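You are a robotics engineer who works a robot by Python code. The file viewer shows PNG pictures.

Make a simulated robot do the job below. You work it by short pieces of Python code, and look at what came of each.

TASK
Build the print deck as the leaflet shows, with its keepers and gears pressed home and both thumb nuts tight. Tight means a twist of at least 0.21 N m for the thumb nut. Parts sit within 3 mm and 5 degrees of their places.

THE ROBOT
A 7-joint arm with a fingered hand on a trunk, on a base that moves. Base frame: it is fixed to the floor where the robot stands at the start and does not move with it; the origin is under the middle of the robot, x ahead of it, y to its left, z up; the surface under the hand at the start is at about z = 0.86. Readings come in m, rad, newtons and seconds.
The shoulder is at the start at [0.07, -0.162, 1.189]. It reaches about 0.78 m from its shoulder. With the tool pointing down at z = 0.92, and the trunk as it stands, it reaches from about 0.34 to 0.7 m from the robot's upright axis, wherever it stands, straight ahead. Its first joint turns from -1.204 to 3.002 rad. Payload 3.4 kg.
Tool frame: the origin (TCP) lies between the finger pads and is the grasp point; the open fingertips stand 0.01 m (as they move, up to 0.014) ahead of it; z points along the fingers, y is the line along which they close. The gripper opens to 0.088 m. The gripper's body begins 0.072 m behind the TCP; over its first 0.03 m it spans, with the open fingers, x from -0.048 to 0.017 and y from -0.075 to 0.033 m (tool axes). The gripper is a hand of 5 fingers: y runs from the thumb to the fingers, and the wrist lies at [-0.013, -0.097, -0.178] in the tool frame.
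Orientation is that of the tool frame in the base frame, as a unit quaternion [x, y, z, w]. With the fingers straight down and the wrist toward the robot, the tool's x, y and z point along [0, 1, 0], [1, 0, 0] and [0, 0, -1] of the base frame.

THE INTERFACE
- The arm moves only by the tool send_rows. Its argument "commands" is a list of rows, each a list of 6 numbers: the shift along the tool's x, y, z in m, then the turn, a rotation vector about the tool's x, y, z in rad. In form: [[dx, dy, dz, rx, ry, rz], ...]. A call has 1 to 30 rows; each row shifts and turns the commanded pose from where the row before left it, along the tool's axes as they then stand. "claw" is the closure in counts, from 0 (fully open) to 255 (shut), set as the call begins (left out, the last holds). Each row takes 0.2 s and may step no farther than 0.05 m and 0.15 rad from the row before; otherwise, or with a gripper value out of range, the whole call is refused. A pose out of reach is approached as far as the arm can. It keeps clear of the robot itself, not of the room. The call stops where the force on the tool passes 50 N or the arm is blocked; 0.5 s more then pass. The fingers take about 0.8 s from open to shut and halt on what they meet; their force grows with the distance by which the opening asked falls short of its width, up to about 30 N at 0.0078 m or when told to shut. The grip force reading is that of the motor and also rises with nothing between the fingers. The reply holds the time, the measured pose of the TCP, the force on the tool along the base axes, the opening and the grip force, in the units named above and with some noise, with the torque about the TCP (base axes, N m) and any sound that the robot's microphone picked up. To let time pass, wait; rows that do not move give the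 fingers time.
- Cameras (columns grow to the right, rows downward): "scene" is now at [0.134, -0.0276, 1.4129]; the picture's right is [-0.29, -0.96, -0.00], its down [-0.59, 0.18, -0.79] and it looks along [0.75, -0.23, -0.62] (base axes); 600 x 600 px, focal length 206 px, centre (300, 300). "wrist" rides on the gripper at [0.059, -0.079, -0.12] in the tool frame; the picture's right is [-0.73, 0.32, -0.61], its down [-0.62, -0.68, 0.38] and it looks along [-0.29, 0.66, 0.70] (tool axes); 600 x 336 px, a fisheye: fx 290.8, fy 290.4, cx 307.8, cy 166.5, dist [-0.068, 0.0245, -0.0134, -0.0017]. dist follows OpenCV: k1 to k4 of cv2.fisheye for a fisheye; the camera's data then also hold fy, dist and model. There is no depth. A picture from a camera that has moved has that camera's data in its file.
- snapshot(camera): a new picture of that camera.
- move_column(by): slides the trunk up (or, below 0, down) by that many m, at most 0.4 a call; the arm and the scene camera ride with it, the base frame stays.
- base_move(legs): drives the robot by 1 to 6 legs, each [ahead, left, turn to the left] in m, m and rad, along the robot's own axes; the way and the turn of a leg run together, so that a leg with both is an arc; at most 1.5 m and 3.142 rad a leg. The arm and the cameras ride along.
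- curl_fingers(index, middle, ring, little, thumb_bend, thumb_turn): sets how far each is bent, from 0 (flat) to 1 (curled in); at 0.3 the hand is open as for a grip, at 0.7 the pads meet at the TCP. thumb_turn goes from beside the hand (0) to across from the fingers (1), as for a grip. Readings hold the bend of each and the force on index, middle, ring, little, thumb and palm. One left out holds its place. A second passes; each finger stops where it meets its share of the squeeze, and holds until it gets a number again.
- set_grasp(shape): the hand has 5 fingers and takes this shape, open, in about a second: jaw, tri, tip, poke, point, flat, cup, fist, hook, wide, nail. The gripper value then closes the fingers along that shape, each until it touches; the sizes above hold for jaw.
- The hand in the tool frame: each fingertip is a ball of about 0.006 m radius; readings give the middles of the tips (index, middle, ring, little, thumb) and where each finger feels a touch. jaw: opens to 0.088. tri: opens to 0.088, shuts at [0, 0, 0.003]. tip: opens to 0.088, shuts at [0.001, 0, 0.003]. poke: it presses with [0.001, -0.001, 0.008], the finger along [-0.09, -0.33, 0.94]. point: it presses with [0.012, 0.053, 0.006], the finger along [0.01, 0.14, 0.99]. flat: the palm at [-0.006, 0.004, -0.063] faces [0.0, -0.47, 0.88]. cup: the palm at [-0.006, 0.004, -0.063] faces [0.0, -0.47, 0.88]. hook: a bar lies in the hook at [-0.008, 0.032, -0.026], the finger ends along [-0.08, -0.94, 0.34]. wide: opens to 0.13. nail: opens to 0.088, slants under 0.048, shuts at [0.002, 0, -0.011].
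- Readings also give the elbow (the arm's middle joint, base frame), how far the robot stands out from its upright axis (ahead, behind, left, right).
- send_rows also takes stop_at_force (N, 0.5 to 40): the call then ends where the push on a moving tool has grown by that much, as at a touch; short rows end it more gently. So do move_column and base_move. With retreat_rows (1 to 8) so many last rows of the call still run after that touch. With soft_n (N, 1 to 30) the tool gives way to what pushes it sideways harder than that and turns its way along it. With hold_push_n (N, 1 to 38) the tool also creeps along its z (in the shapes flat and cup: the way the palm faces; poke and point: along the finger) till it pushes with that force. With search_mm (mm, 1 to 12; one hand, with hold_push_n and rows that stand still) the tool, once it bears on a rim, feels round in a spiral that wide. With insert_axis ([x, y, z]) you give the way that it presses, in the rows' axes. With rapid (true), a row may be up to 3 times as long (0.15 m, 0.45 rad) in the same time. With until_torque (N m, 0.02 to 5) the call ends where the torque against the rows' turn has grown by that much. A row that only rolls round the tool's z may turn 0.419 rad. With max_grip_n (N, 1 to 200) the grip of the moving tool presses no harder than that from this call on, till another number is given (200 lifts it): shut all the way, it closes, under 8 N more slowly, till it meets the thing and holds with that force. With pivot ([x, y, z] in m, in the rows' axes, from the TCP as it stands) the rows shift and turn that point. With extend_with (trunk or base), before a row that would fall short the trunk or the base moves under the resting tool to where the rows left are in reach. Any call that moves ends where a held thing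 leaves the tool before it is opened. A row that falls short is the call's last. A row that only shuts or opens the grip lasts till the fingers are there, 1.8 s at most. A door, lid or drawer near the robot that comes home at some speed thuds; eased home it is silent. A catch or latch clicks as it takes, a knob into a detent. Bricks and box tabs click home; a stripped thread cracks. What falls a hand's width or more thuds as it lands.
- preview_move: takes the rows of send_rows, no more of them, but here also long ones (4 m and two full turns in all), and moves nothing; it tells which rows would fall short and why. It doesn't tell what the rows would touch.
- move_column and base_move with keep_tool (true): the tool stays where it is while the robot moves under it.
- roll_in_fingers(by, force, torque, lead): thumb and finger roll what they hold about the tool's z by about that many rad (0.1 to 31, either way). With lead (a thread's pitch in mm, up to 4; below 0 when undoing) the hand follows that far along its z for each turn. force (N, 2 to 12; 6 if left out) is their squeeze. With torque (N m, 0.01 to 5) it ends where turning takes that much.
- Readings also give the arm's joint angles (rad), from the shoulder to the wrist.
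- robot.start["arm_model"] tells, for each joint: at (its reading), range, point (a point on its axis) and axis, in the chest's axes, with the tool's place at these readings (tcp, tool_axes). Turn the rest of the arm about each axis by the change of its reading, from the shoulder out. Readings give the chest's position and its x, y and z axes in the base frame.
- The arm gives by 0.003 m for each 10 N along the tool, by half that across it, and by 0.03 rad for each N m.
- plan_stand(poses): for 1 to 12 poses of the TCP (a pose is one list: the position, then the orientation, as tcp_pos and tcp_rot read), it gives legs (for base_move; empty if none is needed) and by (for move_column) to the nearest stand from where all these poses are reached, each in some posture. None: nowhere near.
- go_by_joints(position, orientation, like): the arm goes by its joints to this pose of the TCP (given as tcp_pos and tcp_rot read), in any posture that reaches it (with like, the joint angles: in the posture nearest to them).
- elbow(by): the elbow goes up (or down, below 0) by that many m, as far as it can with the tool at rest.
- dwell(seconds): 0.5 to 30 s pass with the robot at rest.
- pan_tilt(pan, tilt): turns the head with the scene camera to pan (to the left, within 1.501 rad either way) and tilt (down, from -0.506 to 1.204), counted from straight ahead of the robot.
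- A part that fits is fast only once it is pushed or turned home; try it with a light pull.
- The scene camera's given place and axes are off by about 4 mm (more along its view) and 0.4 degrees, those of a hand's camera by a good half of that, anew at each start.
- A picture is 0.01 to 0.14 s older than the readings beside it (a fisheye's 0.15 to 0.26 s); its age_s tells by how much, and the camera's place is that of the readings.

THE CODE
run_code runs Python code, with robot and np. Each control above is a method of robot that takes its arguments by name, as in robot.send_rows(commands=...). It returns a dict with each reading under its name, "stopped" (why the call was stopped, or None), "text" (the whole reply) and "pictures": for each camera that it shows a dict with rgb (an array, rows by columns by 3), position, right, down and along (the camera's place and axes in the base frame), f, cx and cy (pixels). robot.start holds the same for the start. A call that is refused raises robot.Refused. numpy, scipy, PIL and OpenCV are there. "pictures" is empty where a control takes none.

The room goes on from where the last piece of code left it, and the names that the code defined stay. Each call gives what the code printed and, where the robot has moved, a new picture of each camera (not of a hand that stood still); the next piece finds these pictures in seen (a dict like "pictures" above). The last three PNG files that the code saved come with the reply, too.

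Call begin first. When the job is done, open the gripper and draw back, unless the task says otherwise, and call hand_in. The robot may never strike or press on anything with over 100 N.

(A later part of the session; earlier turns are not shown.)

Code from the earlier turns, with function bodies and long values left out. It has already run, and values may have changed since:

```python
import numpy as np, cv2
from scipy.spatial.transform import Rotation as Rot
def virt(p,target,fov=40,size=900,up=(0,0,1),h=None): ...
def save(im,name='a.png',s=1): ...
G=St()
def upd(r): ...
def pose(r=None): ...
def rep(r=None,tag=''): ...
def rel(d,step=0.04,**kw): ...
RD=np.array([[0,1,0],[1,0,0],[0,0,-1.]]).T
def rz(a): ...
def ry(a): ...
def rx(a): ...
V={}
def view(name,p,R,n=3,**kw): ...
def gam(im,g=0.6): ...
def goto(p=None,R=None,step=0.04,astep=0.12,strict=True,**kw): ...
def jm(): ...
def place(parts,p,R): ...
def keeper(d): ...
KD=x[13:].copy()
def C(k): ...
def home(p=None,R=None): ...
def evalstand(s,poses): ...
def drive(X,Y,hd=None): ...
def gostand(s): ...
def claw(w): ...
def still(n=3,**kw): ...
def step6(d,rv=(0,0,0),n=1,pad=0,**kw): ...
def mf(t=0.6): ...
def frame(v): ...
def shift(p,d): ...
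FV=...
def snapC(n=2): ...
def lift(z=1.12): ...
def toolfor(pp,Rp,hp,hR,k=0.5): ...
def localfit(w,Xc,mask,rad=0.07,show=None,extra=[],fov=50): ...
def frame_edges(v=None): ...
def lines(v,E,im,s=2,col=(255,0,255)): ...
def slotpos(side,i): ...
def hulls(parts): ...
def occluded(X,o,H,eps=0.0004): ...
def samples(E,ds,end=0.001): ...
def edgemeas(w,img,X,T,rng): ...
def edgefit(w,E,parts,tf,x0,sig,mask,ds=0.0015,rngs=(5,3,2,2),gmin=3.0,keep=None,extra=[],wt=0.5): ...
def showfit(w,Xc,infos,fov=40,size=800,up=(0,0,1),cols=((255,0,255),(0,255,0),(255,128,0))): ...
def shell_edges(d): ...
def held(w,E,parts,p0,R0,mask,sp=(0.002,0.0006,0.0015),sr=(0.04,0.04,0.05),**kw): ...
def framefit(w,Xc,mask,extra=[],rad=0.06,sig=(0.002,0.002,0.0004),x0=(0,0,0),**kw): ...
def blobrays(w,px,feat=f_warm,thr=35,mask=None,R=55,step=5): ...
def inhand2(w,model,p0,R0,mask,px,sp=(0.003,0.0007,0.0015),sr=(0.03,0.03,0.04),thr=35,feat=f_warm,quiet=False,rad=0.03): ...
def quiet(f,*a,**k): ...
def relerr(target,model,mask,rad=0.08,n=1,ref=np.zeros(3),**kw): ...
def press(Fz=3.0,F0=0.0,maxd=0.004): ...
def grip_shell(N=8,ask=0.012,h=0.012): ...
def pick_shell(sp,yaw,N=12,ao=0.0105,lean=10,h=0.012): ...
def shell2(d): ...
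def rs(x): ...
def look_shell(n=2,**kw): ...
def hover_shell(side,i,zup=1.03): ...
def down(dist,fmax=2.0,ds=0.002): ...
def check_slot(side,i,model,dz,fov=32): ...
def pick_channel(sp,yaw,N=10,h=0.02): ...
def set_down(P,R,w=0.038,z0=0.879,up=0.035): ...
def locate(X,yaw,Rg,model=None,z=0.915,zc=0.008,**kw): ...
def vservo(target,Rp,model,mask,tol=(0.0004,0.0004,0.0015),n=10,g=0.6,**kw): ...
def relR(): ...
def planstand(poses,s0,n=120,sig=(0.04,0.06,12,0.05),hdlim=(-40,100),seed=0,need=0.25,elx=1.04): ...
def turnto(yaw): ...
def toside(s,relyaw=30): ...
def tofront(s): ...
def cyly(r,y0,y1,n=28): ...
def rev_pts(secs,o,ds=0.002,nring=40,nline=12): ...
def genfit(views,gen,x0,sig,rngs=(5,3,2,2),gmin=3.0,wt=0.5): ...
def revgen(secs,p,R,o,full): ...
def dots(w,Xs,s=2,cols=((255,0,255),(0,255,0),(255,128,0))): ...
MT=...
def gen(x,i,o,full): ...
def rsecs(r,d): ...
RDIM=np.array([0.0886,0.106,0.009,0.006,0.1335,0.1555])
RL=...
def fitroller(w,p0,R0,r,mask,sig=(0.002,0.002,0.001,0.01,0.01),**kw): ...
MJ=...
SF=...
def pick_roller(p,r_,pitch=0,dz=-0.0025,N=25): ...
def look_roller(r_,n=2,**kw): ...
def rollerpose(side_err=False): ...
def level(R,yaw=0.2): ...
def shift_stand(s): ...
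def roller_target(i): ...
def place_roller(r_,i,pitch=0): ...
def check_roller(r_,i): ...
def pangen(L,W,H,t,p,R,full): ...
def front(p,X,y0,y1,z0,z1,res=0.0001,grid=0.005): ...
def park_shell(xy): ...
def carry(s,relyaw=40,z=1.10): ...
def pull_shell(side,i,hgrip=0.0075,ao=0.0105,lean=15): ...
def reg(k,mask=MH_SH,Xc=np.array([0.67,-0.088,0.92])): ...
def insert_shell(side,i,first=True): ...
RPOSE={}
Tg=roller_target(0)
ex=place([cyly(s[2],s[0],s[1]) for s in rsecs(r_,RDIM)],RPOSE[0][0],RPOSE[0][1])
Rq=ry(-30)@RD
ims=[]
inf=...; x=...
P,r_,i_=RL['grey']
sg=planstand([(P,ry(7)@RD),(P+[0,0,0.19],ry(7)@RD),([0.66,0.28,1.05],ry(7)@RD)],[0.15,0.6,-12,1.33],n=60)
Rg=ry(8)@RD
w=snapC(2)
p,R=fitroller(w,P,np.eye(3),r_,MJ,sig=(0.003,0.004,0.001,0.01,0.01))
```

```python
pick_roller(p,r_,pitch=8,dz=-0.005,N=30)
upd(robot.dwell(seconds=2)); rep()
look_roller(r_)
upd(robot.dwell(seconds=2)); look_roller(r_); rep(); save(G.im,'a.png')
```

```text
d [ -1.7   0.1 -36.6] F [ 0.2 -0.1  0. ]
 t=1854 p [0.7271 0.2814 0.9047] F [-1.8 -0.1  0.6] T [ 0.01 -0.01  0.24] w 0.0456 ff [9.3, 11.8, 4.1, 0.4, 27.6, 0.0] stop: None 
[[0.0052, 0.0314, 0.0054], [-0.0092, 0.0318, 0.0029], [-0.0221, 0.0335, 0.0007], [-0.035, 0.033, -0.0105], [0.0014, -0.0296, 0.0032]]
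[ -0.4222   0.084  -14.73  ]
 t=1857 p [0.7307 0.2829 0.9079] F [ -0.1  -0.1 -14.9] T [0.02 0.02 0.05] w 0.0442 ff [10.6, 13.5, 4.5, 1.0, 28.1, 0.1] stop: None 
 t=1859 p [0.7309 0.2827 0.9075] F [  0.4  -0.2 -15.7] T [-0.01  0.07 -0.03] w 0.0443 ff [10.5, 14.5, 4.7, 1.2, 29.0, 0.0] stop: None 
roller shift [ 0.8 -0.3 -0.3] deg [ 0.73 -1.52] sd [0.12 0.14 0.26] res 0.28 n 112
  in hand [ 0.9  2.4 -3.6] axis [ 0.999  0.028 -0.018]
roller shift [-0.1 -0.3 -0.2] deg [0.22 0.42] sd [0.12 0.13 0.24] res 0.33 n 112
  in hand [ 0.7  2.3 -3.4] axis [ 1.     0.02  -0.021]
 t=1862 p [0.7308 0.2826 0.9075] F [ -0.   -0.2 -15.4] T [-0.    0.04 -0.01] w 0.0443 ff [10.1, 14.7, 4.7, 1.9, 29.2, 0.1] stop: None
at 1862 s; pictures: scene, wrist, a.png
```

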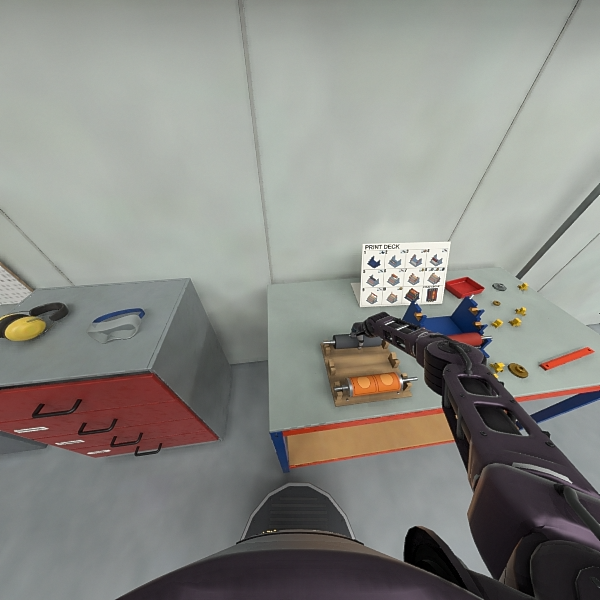

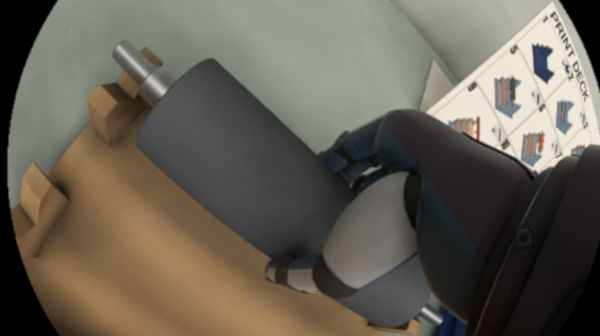

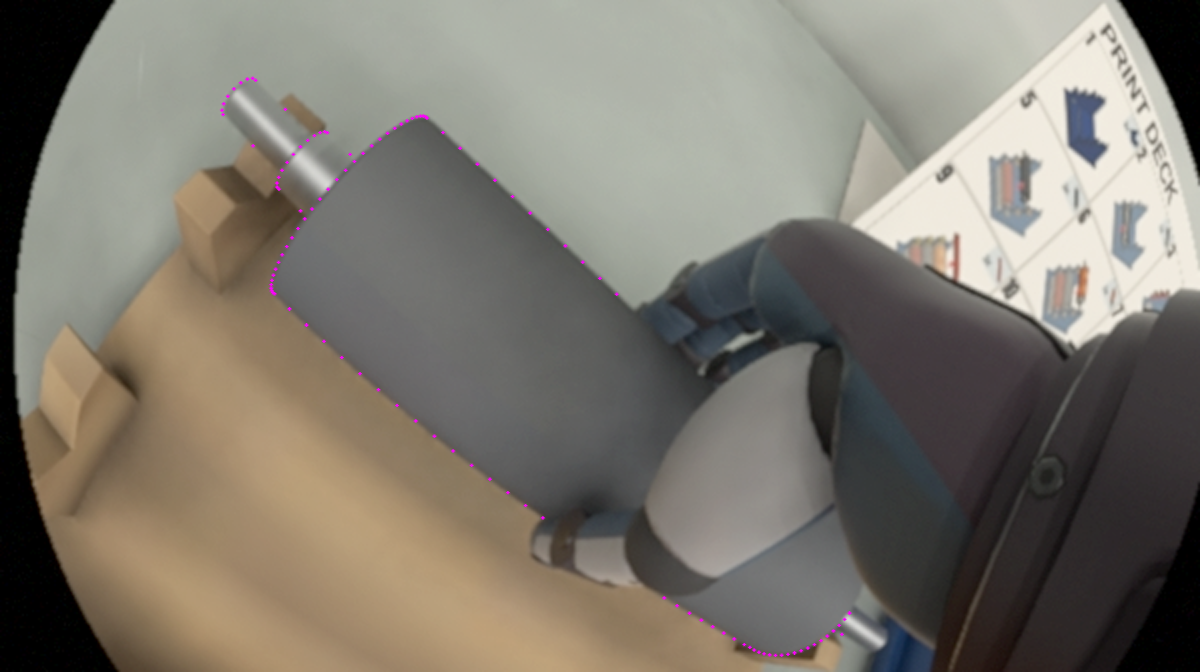

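```python
rel([0,0,0.05],step=0.012); look_roller(r_,1); rep()
goto([0.68,0.28,1.075],step=0.02); look_roller(r_,1); rep(); jm()
assert G.hp[2]<0.002
print(evalstand([0.16,0.215,-7.6,1.376],[(roller_target(1),ry(15)@RD),(roller_target(1)+[0,0,0.1],ry(15)@RD)])[0])
drive(0.16,0.215); rep(); look_roller(r_,1); jm()
place_roller(r_,1,pitch=15)
```

```text
roller shift [ 0.1  0.2 -0. ] deg [-0.48  0.13] sd [0.12 0.12 0.23] res 0.28 n 113
  in hand [ 0.8  2.4 -3.4] axis [ 1.     0.019 -0.012]
 t=1864 p [0.7296 0.2831 0.9643] F [  0.2   0.2 -15.3] T [0.03 0.04 0.03] w 0.0445 ff [10.4, 14.8, 4.1, 2.0, 28.8, 0.1] stop: None 
roller shift [-0.1 -0.  -0.1] deg [-0.07 -1.02] sd [0.12 0.12 0.23] res 0.25 n 114
  in hand [ 0.8  2.3 -3.3] axis [ 0.999  0.037 -0.014]
 t=1867 p [0.6802 0.2807 1.0735] F [ -0.1   0.2 -16.4] T [0.01 0.05 0.03] w 0.0445 ff [10.7, 15.0, 4.6, 1.3, 29.1, 0.0] stop: None 
q [ 1.4    0.894 -1.705  1.536  1.141 -0.881  0.693] margin 0.53 stand [ 0.148  0.587 -7.62   1.378]
0.5319807653438968
 t=1869 p [ 0.6927 -0.0947  1.0726] F [  0.8  -1.  -16.5] T [ 0.05  0.06 -0.01] w 0.0446 ff [10.4, 14.8, 4.6, 1.1, 28.6, 0.0] stop: None 
roller shift [ 0.1 -0.1  0.1] deg [-0.21 -0.14] sd [0.12 0.13 0.22] res 0.28 n 113
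  in hand [ 0.7  2.4 -3.4] axis [ 0.999  0.04  -0.01 ]
q [ 1.398  0.895 -1.705  1.536  1.141 -0.88   0.691] margin 0.53 stand [ 0.162  0.212 -7.506  1.38 ]
q [ 1.227  0.653 -1.681  1.077  1.316 -0.799  0.365] margin 0.61 stand [ 0.162  0.212 -7.506  1.381]
roller shift [-0.2  0.   0.2] deg [0.31 0.37] sd [0.12 0.14 0.27] res 0.42 n 111
  in hand [ 0.8  2.2 -3.6] axis [ 0.999  0.032 -0.014]
frame shift [-0.62  0.04  0.44] sd [0.07 0.1  0.24] res 0.48 n 375
  err [-1.9  1.5  1.3] [-0.03 -0.   -0.56]
roller shift [-0.1 -0.   0. ] deg [0.02 0.05] sd [0.11 0.14 0.27] res 0.33 n 107
  in hand [ 0.8  2.1 -3.6] axis [ 0.999  0.031 -0.014]
frame shift [-1.74  0.58  0.04] sd [0.07 0.11 0.23] res 0.48 n 380
  err [-0.3  0.4  0.5] [-0.   -0.   -0.67]
  left 24.3 [  0.1  -0.3 -15.9] [ 0.01  0.06 -0.01]
  left 20.2 [ -0.4   0.1 -15.6] [ 0.01  0.03 -0.02]
  left 14.5 [ -0.   -0.3 -15.6] [-0.02  0.02  0.02]
  left 10.5 [  0.1  -0.1 -15.7] [-0.01  0.04 -0.02]
  left 5.5 [  0.    0.  -15.5] [0.05 0.08 0.03]
  left 2.2 [  0.1   0.8 -15.5] [ 0.02  0.05 -0.03]
  left 2.9 [  0.1   0.2 -15.5] [ 0.01  0.06 -0.03]
  left 3.3 [  0.6   0.3 -14.9] [0.05 0.08 0.02]
  left 0.5 [  1.4   0.1 -12.9] [-0.02  0.05 -0.01]
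  left 0.3 [  2.2   0.8 -10. ] [-0.02  0.06 -0.01]
  left 0.1 [ 2.1 -1.  -6.6] [-0.04 -0.03 -0.03]
  left 0.0 [ 2.2 -1.5 -3.3] [-0.04  0.05  0.01]
  left -0.2 [ 2.7 -0.9 -1.1] [-0.05  0.06 -0.01]
at 1892 s; pictures: scene, wrist, a.png
```

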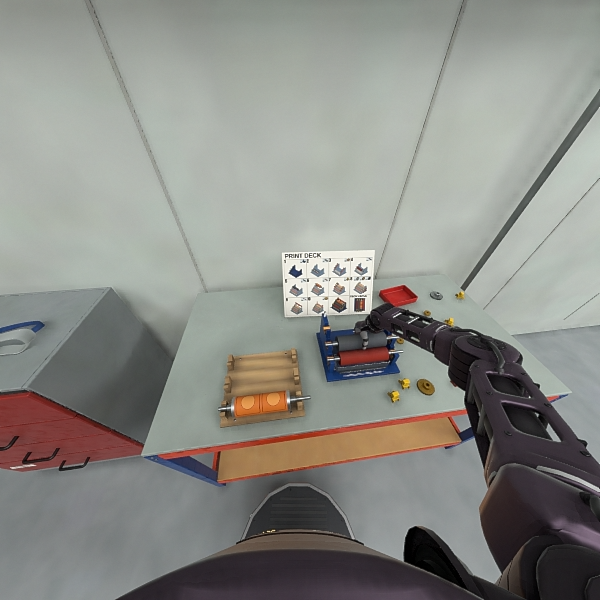

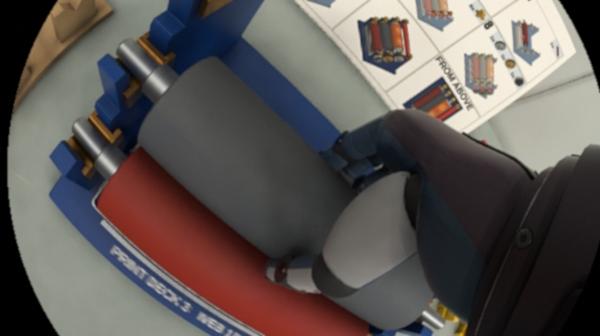

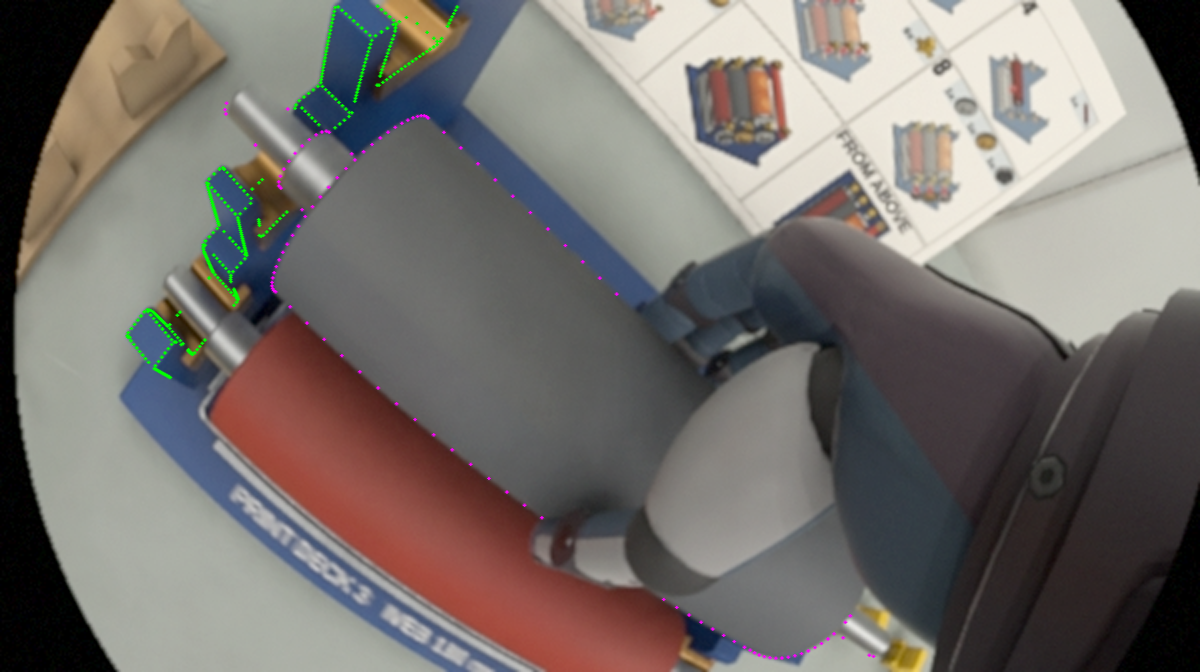

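```python
still(7,claw=claw(2*r_+0.014)); rep()
Rn=pose()[1]; r=goto(pose()[0]-0.06*Rn[:,2],Rn,step=0.01,stop_at_force=6); rep()
RPOSE[1]=check_roller(r_,1)
```

```text
t=1896 p [ 0.7116 -0.0886  0.9568] F [-0.1 -0.3 -0.3] T [-0.01  0.02  0.03] w 0.0677 ff [0.0, 0.0, 0.0, 0.0, 0.0, 0.0] stop: None 
 t=1898 p [ 0.7271 -0.088   1.0086] F [-0.1  0.4  0.6] T [ 0.02 -0.02 -0.03] w 0.0677 ff [0.1, 0.0, 0.0, 0.0, 0.0, 0.0] stop: None 
frame shift [-1.19 -0.75 -0.78] sd [0.08 0.07 0.19] res 0.35 n 778
frame shift [ 0.4  -1.68 -0.98] sd [0.1  0.06 0.23] res 0.57 n 857
roller - target mm [-0.6 -1.2  1.6] deg [0.35 0.07] res 0.32
at 1904 s; pictures: scene, wrist, a.png
```

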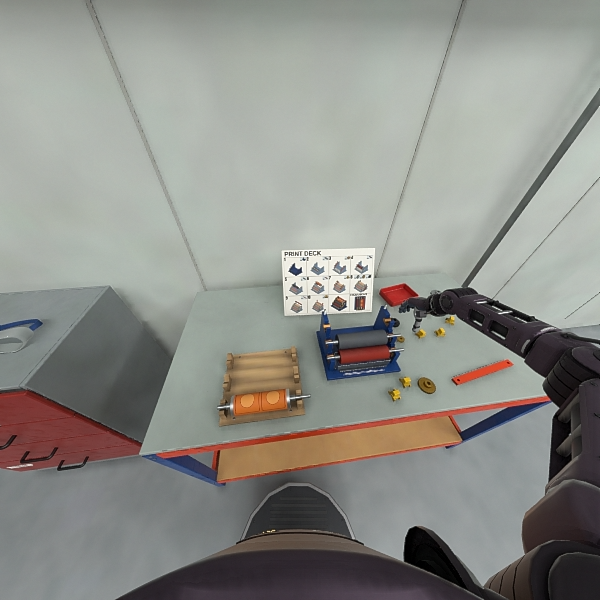

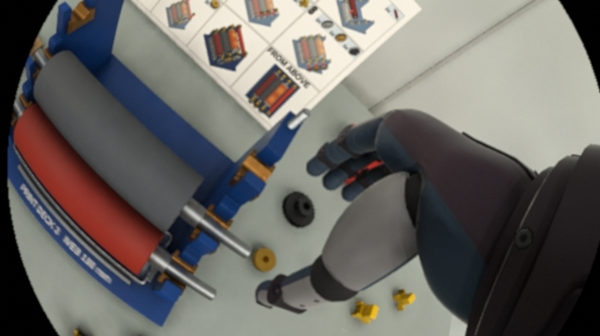

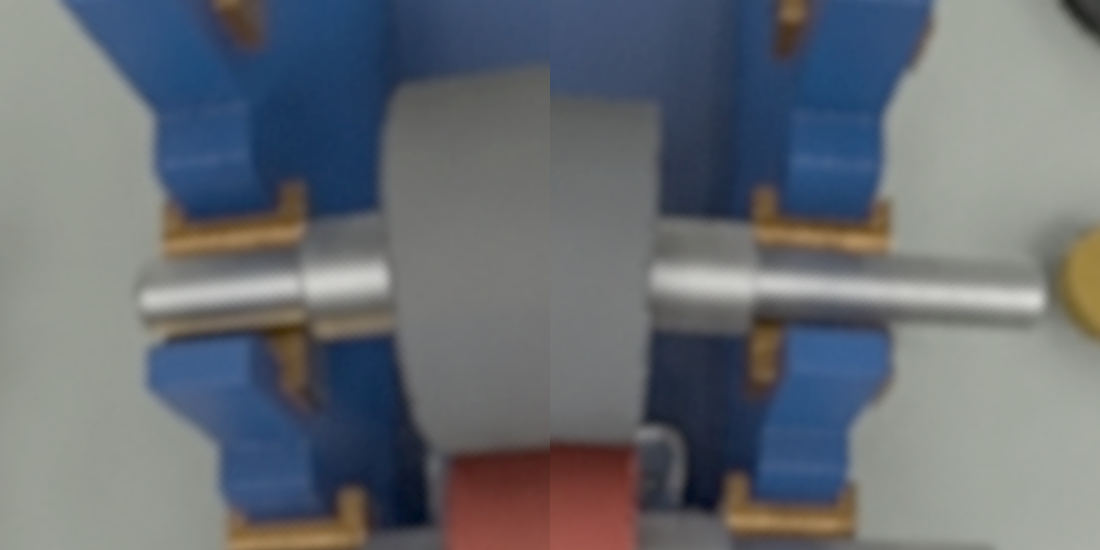

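```python
RPOSE[1]=(roller_target(1)+[0,-0.001,0],rz(0.2))
G.placed=G.placed+place([cyly(s[2],s[0],s[1]) for s in rsecs(r_,RDIM)],*RPOSE[1])
P,r_,i_=RL['orange']; Rg=ry(14)@RD
so=planstand([(P,Rg),(P+[0,0,0.19],Rg)],[0.0,0.58,-8,1.38],n=60)
print(evalstand([0.185,so[1]-0.37,so[2],so[3]],[(roller_target(2),Rg),(roller_target(2)+[0,0,0.09],Rg)])[0])
goto([0.66,-0.12,1.11],RD); gostand(so); jm()
still(4,claw=claw(2*r_+0.016))
goto(P+[0,0,0.16],Rg); goto(P+[0,0,0.065],Rg); jm()
w=snapC(2); p,R=fitroller(w,P,np.eye(3),r_,MJ,sig=(0.003,0.004,0.001,0.01,0.01)); save(dots(w,G.rinf['Xs']),'a.png'); print(p)
```

```text
stand [ 0.011  0.583 -1.611  1.428] margin 0.54 elbowX 0.30
0.570671635324028
q [ 1.396  1.11  -1.637  1.773  1.011 -0.85   0.752] margin 0.56 stand [ 0.009  0.579 -1.146  1.428]
q [ 1.091  0.716 -1.684  1.011  1.265 -0.644  0.457] margin 0.64 stand [ 0.009  0.579 -1.146  1.427]
roller shift [-0.1  1.7 -1. ] deg [-0.24  0.12] sd [0.12 0.14 0.33] res 0.34 n 138
[0.5604 0.2831 0.9072]
at 1913 s; pictures: scene, wrist, a.png
```

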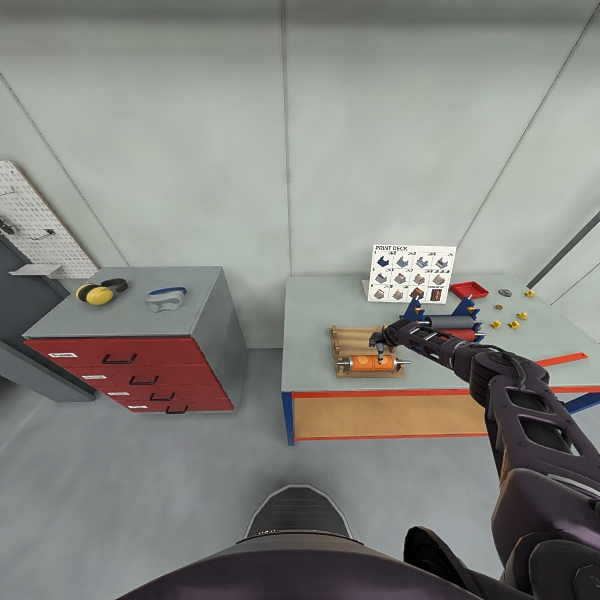

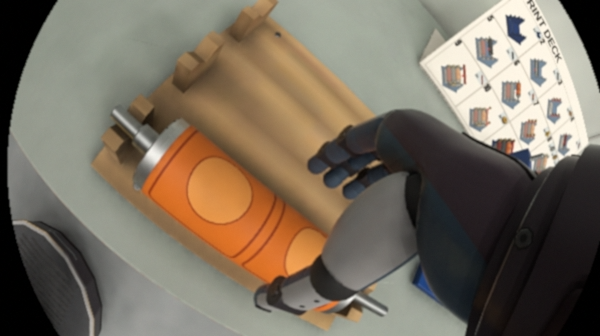

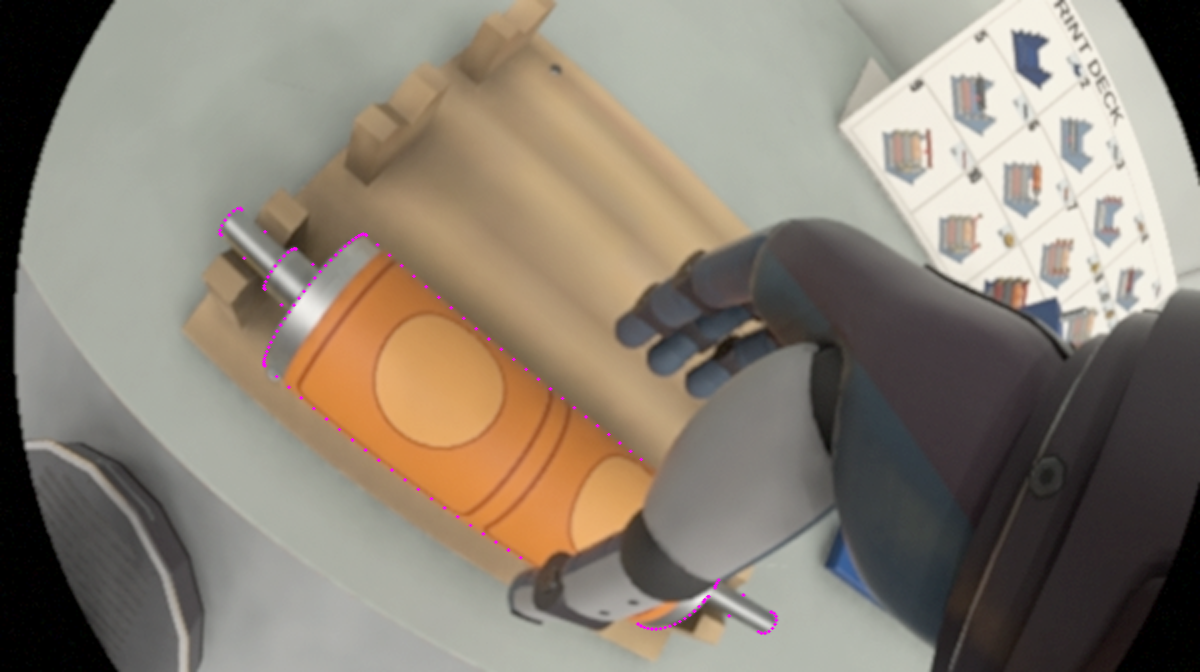

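```python
p[2]=0.908
pick_roller(p,r_,pitch=14,dz=-0.0045,N=30)
upd(robot.dwell(seconds=2)); rep()
look_roller(r_)
upd(robot.dwell(seconds=2)); look_roller(r_); rep(); save(G.im,'a.png')
```

```text
d [ -0.2   0.1 -34.9] F [ 0.2 -0.3 -0.1]
 t=1924 p [0.5597 0.2821 0.9059] F [-1.8 -0.1  0.1] T [0.03 0.01 0.09] w 0.0443 ff [15.3, 8.4, 4.0, 0.1, 29.7, 0.0] stop: None 
[[0.005, 0.0306, 0.0031], [-0.0091, 0.0324, 0.0033], [-0.0226, 0.0319, 0.0001], [-0.0347, 0.032, -0.0097], [-0.0002, -0.0332, 0.0034]]
[ -0.1007  -0.375  -12.51  ]
 t=1927 p [0.5604 0.2825 0.909 ] F [ -0.5  -0.4 -13. ] T [ 0.04 -0.01  0.05] w 0.0441 ff [17.9, 9.8, 4.4, 0.2, 29.3, 0.1] stop: None 
 t=1929 p [0.5605 0.2825 0.909 ] F [  0.3  -0.2 -12.3] T [ 0.05 -0.01  0.01] w 0.0434 ff [18.0, 10.0, 4.7, 0.4, 30.3, 0.1] stop: None 
roller shift [ 0.  -1.2 -2.4] deg [-0.3  -0.71] sd [0.12 0.14 0.24] res 0.48 n 112
  in hand [-0.2  0.9  0.1] axis [1.    0.018 0.003]
roller shift [ 0.1 -0.1 -0.4] deg [0.22 0.32] sd [0.11 0.14 0.24] res 0.31 n 108
  in hand [-0.3  1.1  0.4] axis [1.    0.012 0.   ]
 t=1932 p [0.5605 0.2824 0.9088] F [ -0.1   1.  -12.6] T [ 0.    0.   -0.01] w 0.0433 ff [17.9, 9.7, 5.0, 1.2, 30.6, 0.0] stop: None
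at 1932 s; pictures: scene, wrist, a.png
```

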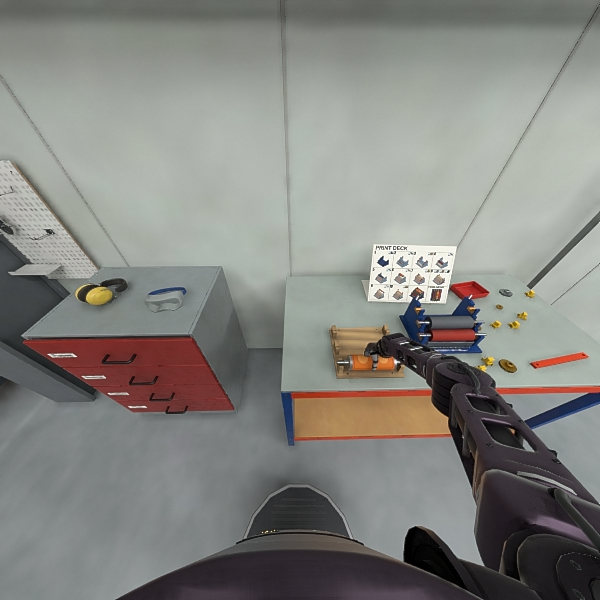

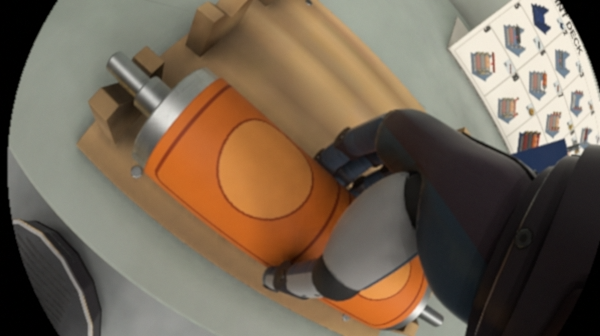

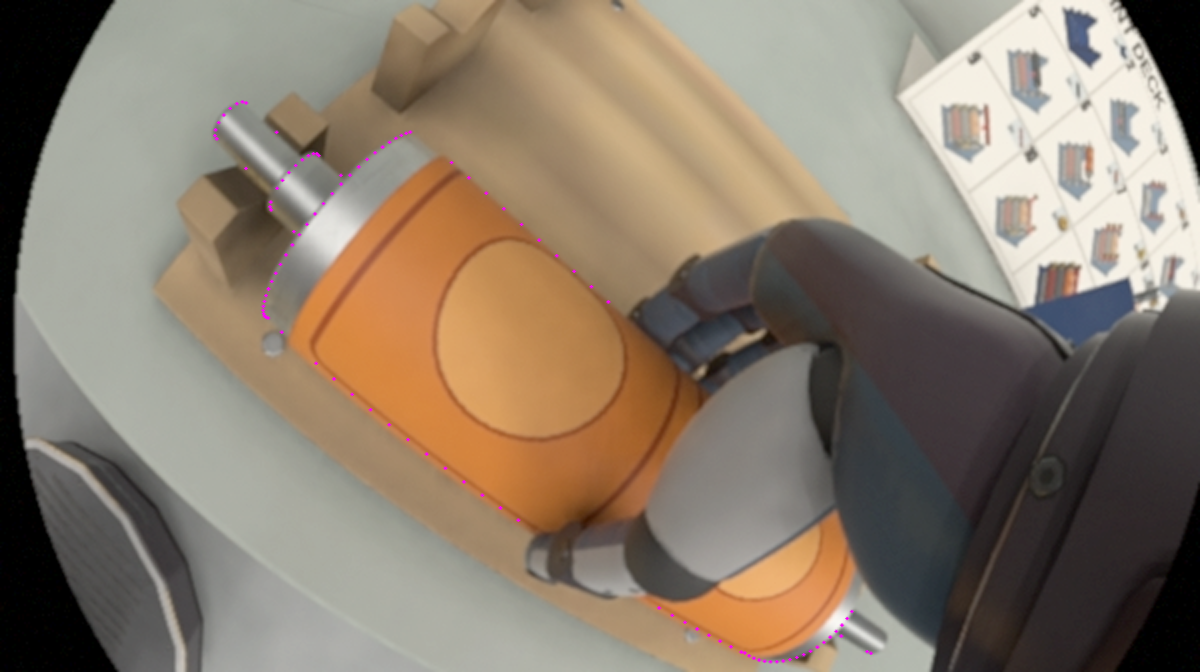

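```python
rel([0,0,0.03],step=0.01); look_roller(r_,1); upd(robot.dwell(seconds=3)); look_roller(r_,1); rep()
assert G.hp[2]<0.002
goto([0.54,0.28,1.09],step=0.02); look_roller(r_,1); rep(); jm()
assert G.hp[2]<0.003
drive(0.18,0.21); rep(); look_roller(r_,1); jm()
place_roller(r_,2,pitch=14)
```

```text
roller shift [-0.6 -0.1  0.4] deg [ 0.76 -0.48] sd [0.12 0.14 0.25] res 0.53 n 113
  in hand [-0.5  0.4  0.2] axis [ 1.     0.017 -0.015]
roller shift [ 0.1 -0.  -0. ] deg [-0.37  0.4 ] sd [0.13 0.14 0.25] res 0.55 n 110
  in hand [-0.5  0.5  0.2] axis [ 1.     0.012 -0.007]
 t=1938 p [0.5602 0.2839 0.9437] F [ -0.2   0.3 -13.2] T [ 0.04  0.   -0.02] w 0.0431 ff [18.2, 9.4, 4.4, 1.9, 30.5, 0.0] stop: None 
roller shift [-0.2 -0.5 -0.1] deg [ 0.76 -0.04] sd [0.11 0.13 0.25] res 0.47 n 116
  in hand [-1.   0.3  0.3] axis [ 1.     0.009 -0.02 ]
 t=1940 p [0.5412 0.2804 1.0903] F [ -0.1   0.5 -12.7] T [ 0.04 -0.04  0.01] w 0.0431 ff [18.3, 9.5, 4.4, 1.5, 30.5, 0.0] stop: None 
q [ 1.306  0.96  -1.663  1.478  1.194 -0.911  0.637] margin 0.5 stand [ 0.009  0.579 -1.146  1.431]
 t=1943 p [ 0.7115 -0.0936  1.0901] F [ -0.3   0.8 -12.2] T [ 0.01 -0.02 -0.01] w 0.043 ff [17.0, 9.7, 4.6, 1.8, 29.9, 0.0] stop: None 
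roller shift [-0.2  0.5  0.1] deg [0.38 0.33] sd [0.11 0.13 0.25] res 0.58 n 118
  in hand [-0.5  0.1  0.3] axis [ 1.     0.002 -0.025]
q [ 1.304  0.962 -1.663  1.478  1.194 -0.911  0.637] margin 0.5 stand [ 0.178  0.205 -1.375  1.429]
q [ 1.18   0.702 -1.62   1.035  1.253 -0.794  0.433] margin 0.62 stand [ 0.178  0.205 -1.375  1.429]
roller shift [ 0.1 -0.3  0.4] deg [-0.38 -1.35] sd [0.14 0.14 0.28] res 0.67 n 96
  in hand [-0.7  0.2 -0.1] axis [ 0.999  0.026 -0.024]
frame shift [-0.07 -0.19  1.28] sd [0.07 0.1  0.27] res 0.46 n 345
  err [ 0.7 -2.3 -1.3] [0.35 0.   1.  ]
roller shift [-0.3 -0.1 -0.3] deg [ 0.78 -0.39] sd [0.15 0.14 0.26] res 0.66 n 109
  in hand [-0.8 -0.   0.2] axis [ 0.999  0.03  -0.039]
frame shift [-1.47 -0.44  0.4 ] sd [0.07 0.1  0.27] res 0.39 n 348
  err [-0.7 -1.5 -0.1] [-1.09 -0.    1.  ]
roller shift [-0.1 -0.1 -0.1] deg [ 0.13 -0.15] sd [0.14 0.14 0.27] res 0.67 n 106
  in hand [-0.9 -0.1  0.4] axis [ 0.999  0.032 -0.042]
frame shift [-0.99 -0.43  1.66] sd [0.07 0.1  0.26] res 0.39 n 349
  err [0.  0.3 0.1] [-0.55 -0.    0.45]
roller shift [ 0. -0. -0.] deg [ 0.03 -0.04] sd [0.14 0.14 0.26] res 0.74 n 109
  in hand [-0.9 -0.1  0.4] axis [ 0.999  0.032 -0.042]
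frame shift [-0.96  0.11  0.62] sd [0.07 0.1  0.25] res 0.29 n 359
  err [ 0.4 -0.1  0.8] [-0.19 -0.    0.46]
  left 23.7 [ -0.    0.1 -11.9] [ 0.04 -0.01 -0.01]
  left 18.6 [ -0.1   0.  -12.4] [0.02 0.04 0.  ]
  left 13.4 [ -0.1   0.  -12.1] [-0.02  0.02 -0.01]
  left 8.9 [ -0.1   0.2 -12.5] [-0.01  0.01  0.  ]
  left 4.8 [ -0.1   0.3 -12.1] [ 0.03  0.01 -0.02]
  left 3.3 [  0.3   0.3 -12.3] [ 0.04 -0.01  0.01]
  left 1.2 [  0.3   0.4 -12.1] [ 0.01 -0.01 -0.01]
  left -0.6 [  0.2  -0.3 -12.2] [-0.03 -0.02 -0.02]
  left 0.3 [  0.6  -0.4 -11.3] [-0.01 -0.05  0.08]
  left -2.5 [ 0.9  0.4 -7.9] [ 0.01 -0.02  0.08]
  left -2.7 [ 0.6 -0.5 -6.4] [ 0.01 -0.02  0.04]
  left -3.2 [ 1.2 -0.2 -4.6] [-0.06 -0.03  0.05]
  left -4.1 [ 1.4 -0.1 -2.5] [-0.08  0.04  0.02]
  left -4.7 [ 1.1  0.2 -2.2] [-0.    0.01  0.09]
at 1969 s; pictures: scene, wrist, a.png
```

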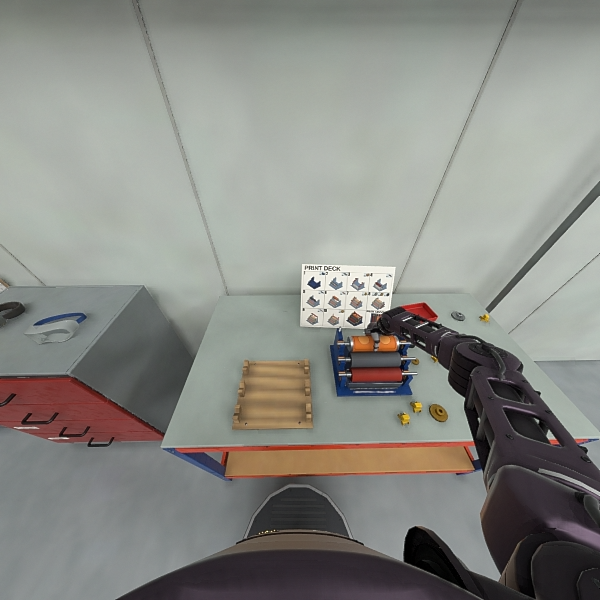

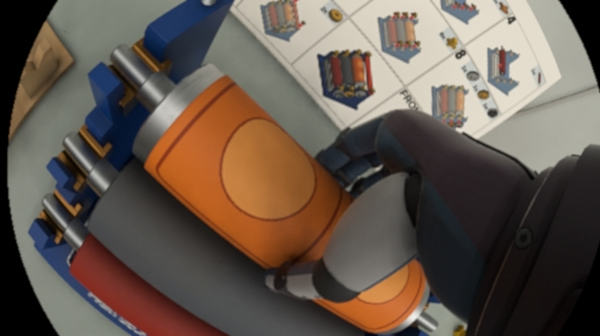

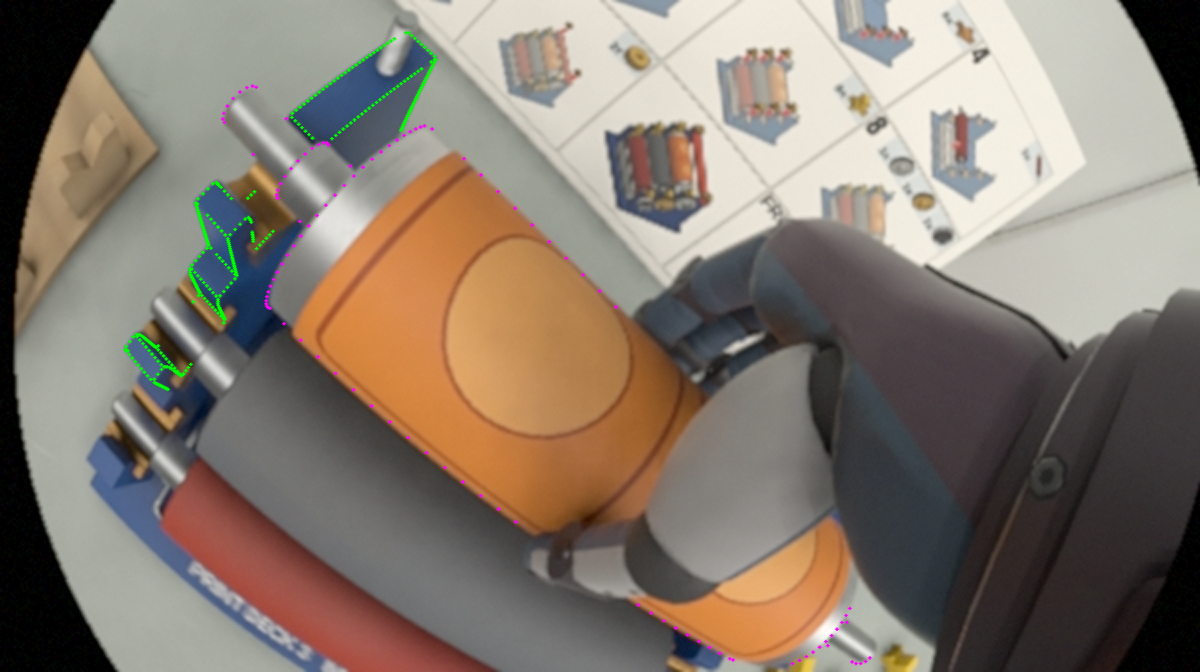

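```python
for k in range(2):
    step6([0,0,-0.001],n=2); F=mf(0.5); print(np.round(F,1))
    if F[2]>-0.8: break
still(7,claw=claw(2*r_+0.014)); rep()
Rn=pose()[1]; r=goto(pose()[0]-0.06*Rn[:,2],Rn,step=0.01,stop_at_force=6); rep()
RPOSE[2]=check_roller(r_,2)
```

```text
[1.9 0.3 0.5]
 t=1973 p [ 0.7628 -0.0857  0.9906] F [0.1 0.  0. ] T [ 0.01 -0.02 -0.04] w 0.0728 ff [0.1, 0.0, 0.1, 0.0, 0.1, 0.1] stop: None 
 t=1976 p [ 0.7765 -0.0846  1.0458] F [-0.6  1.2  0. ] T [ 0.01 -0.03  0.  ] w 0.0728 ff [0.0, 0.0, 0.1, 0.1, 0.0, 0.1] stop: None 
frame shift [ 0.27 -0.73  1.14] sd [0.07 0.08 0.23] res 0.43 n 742
frame shift [-0.1  -1.37 -1.62] sd [0.09 0.07 0.25] res 0.56 n 745
roller - target mm [ 0.7 -0.   0.2] deg [-0.19 -0.05] res 0.57
at 1981 s; pictures: scene, wrist, a.png
```

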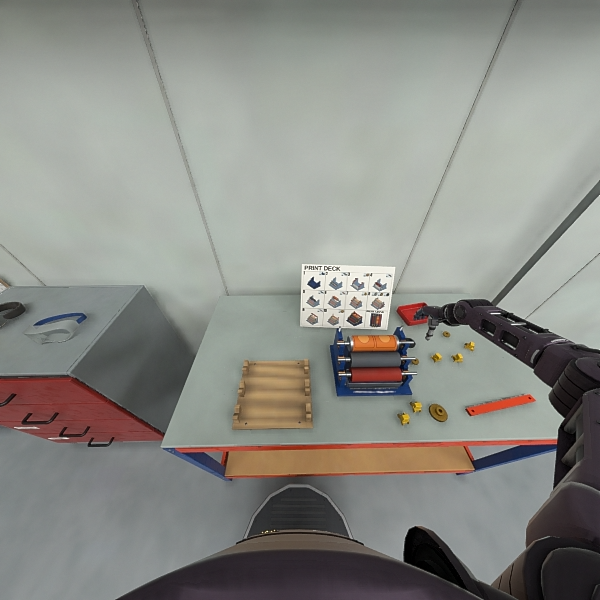

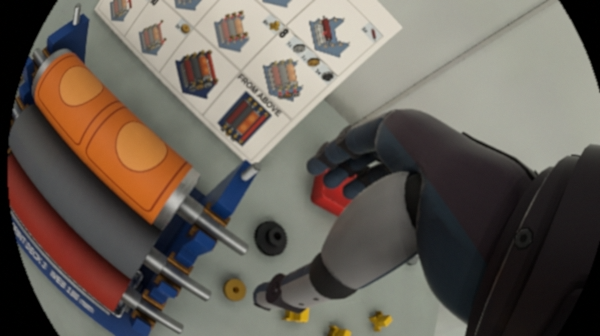

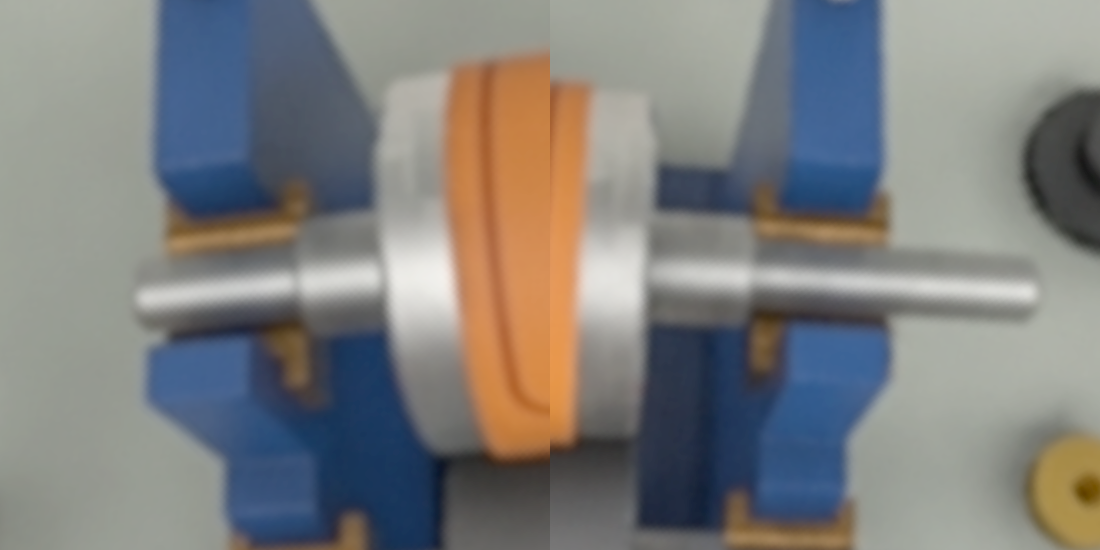

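```python
RPOSE[2]=(roller_target(2),rz(0.2))
RR=[0.0243,0.0276,0.029]
def rollparts(i): return place([cyly(s[2],s[0],s[1]) for s in rsecs(RR[i],RDIM)],*RPOSE[i])
G.placed=rollparts(0)+rollparts(1)+rollparts(2)
goto([0.68,-0.15,1.12],RD); upd(robot.set_grasp(shape='tip')); still(4,claw=claw(0.03))
gostand([0.09,0.25,-10,1.39])
Rq=ry(-28)@RD
goto([0.60,-0.05,1.10],Rq); view('q7',[0.615,-0.04,0.985],Rq); jm()
goto([0.58,-0.04,1.0],Rq); drive(0.09,0.05); view('q8',[0.615,-0.25,0.985],Rq); jm()
ims=[]
for k,sd in (('q7','L'),('q8','R')):
    w=C(k); dx,inf=framefit(w,slotpos(sd,1),MT,extra=G.placed,rad=0.1,sig=(0.0015,0.0015,0.0015)); w=shift(w,-dx); V[k+'c']=w
    ims.append(showfit(w,slotpos(sd,1)+[0,0,-0.015],[],30,650))
save(np.hstack(ims),'a.png')
for i in range(3):
    Tg=roller_target(i); oth=sum([rollparts(j) for j in range(3) if j!=i],[])
    x,inf=genfit([(V[k],MT,frame(FV)+oth) for k in ('q7c','q8c')],lambda x,i_,o,full:revgen(rsecs(RR[i],RDIM),Tg+x[:3],Rot.from_rotvec([x[3],0,x[4]]).as_matrix()@rz(0.2),o,full),np.zeros(5),(0.0005,0.002,0.003,0.02,0.003))
    print(i,np.round(x[:3]*1000,1),np.round(np.degrees(x[3:]),2),inf['res'])
```

```text
q [ 0.668  0.845 -1.292  1.543 -0.443 -0.511  1.662] margin 0.51 stand [  0.087   0.252 -10.027   1.39 ]
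q [ 0.653  0.853 -1.265  1.539 -0.429 -0.49   1.642] margin 0.49 stand [  0.096   0.046 -10.256   1.39 ]
frame shift [ 0.07  1.08 -0.11] sd [0.67 0.07 0.27] res 0.51 n 465
frame shift [-0.19  0.06  0.4 ] sd [0.6  0.07 0.25] res 0.42 n 464
0 [-1.7 -0.4  0.7] [-0.3  -0.31] 0.6757797705175599
1 [-0.  -0.4 -0.5] [-0.14 -0.02] 0.68345054744444
2 [ 0.   0.6 -0.3] [0.22 0.01] 0.6362773383460625
at 1997 s; pictures: scene, wrist, a.png
```

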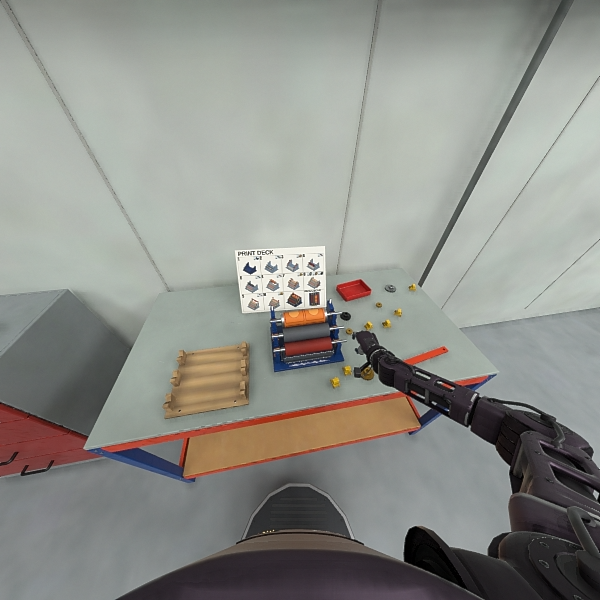

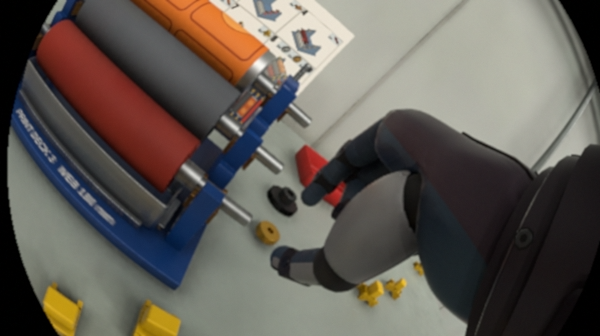

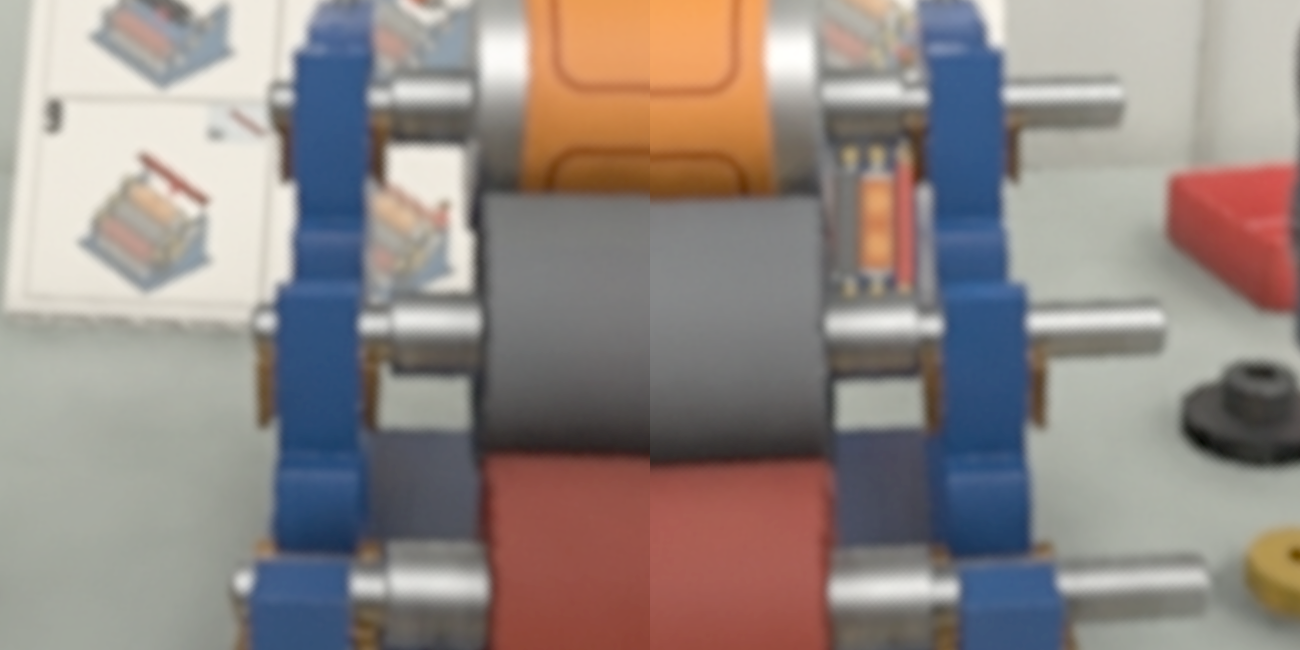

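```python
goto([0.60,-0.23,1.11],ry(-10)@RD); home(); jm()
KP=keeper(KD)
K1=np.array([0.5415,-0.165,9.6]); K2=np.array([0.579,-0.2237,3.4])
sK=planstand([(np.r_[K1[:2],0.885],rz(99.6)@RD),(np.r_[K2[:2],0.885],rz(93.4)@RD),(np.r_[K1[:2],1.06],rz(95)@RD)],[0.03,-0.33,35,1.31],n=100)
gostand(sK); jm()
Rg=rz(K1[2]+90)@RD
goto(np.r_[K1[:2],1.10],Rg); jm()
sp=locate(K1,K1[2],Rg,model=KP,z=0.935,zc=0.014,rad=0.036,mask=MT); save(G.im,'a.png'); jm()
```

```text
q [ 1.492  1.033 -1.819  2.03   0.749 -1.042  1.288] margin 0.37 stand [  0.096   0.046 -10.256   1.392]
stand [ 0.049 -0.351 32.913  1.387] margin 0.66 elbowX 0.49
q [ 1.508  1.033 -1.817  2.033  0.764 -1.049  1.279] margin 0.36 stand [ 0.049 -0.355 33.232  1.387]
q [ 1.461  0.812 -1.813  1.604  1.812 -0.665 -0.539] margin 0.66 stand [ 0.049 -0.355 33.232  1.395]
located [ 0.5408 -0.1646  9.5697] res 0.33
q [ 1.056  0.611 -1.684  1.136  1.965 -0.55  -1.016] margin 0.55 stand [ 0.049 -0.355 33.232  1.388]
at 2010 s; pictures: scene, wrist, a.png
```

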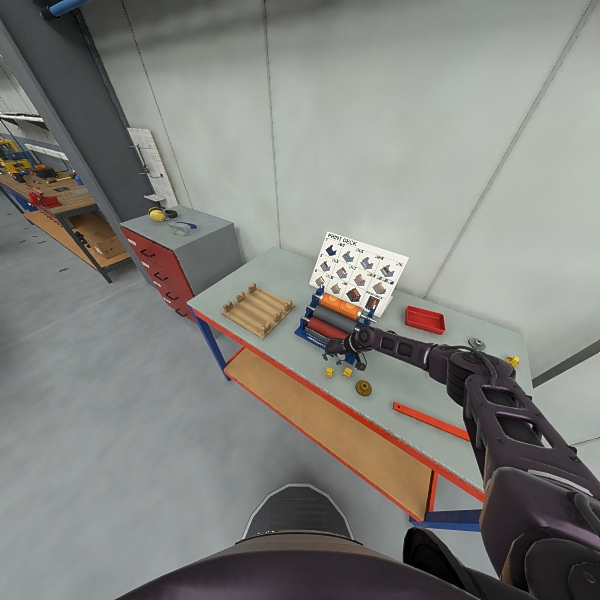

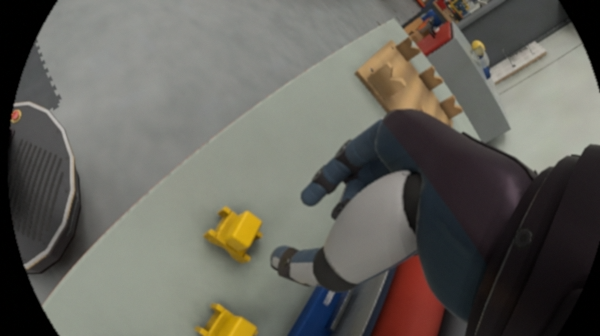

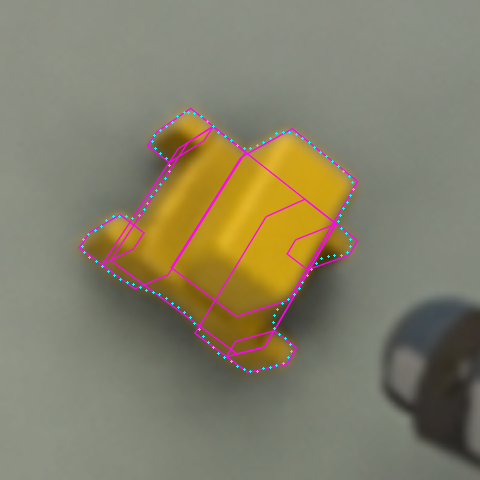

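```python
ims=[]
for k,X in (('j2',K2),('j2',K1),('q6',K2),('q6',K1),('q4',K2),('q4',K1),('k1',K1),('k2',K1),('k3',K1),('k4',K1)):
    w=C(k); T=np.r_[X[:2],0.874]; d=np.linalg.norm(T-w['position']); v=virt(w,T,2*np.degrees(np.arctan(0.027/d)),300); ims.append(gam(v['rgb'],0.8))
save(np.vstack([np.hstack(ims[:5]),np.hstack(ims[5:])]),'a.png')
```

```text
at 2010 s; pictures: a.png
```

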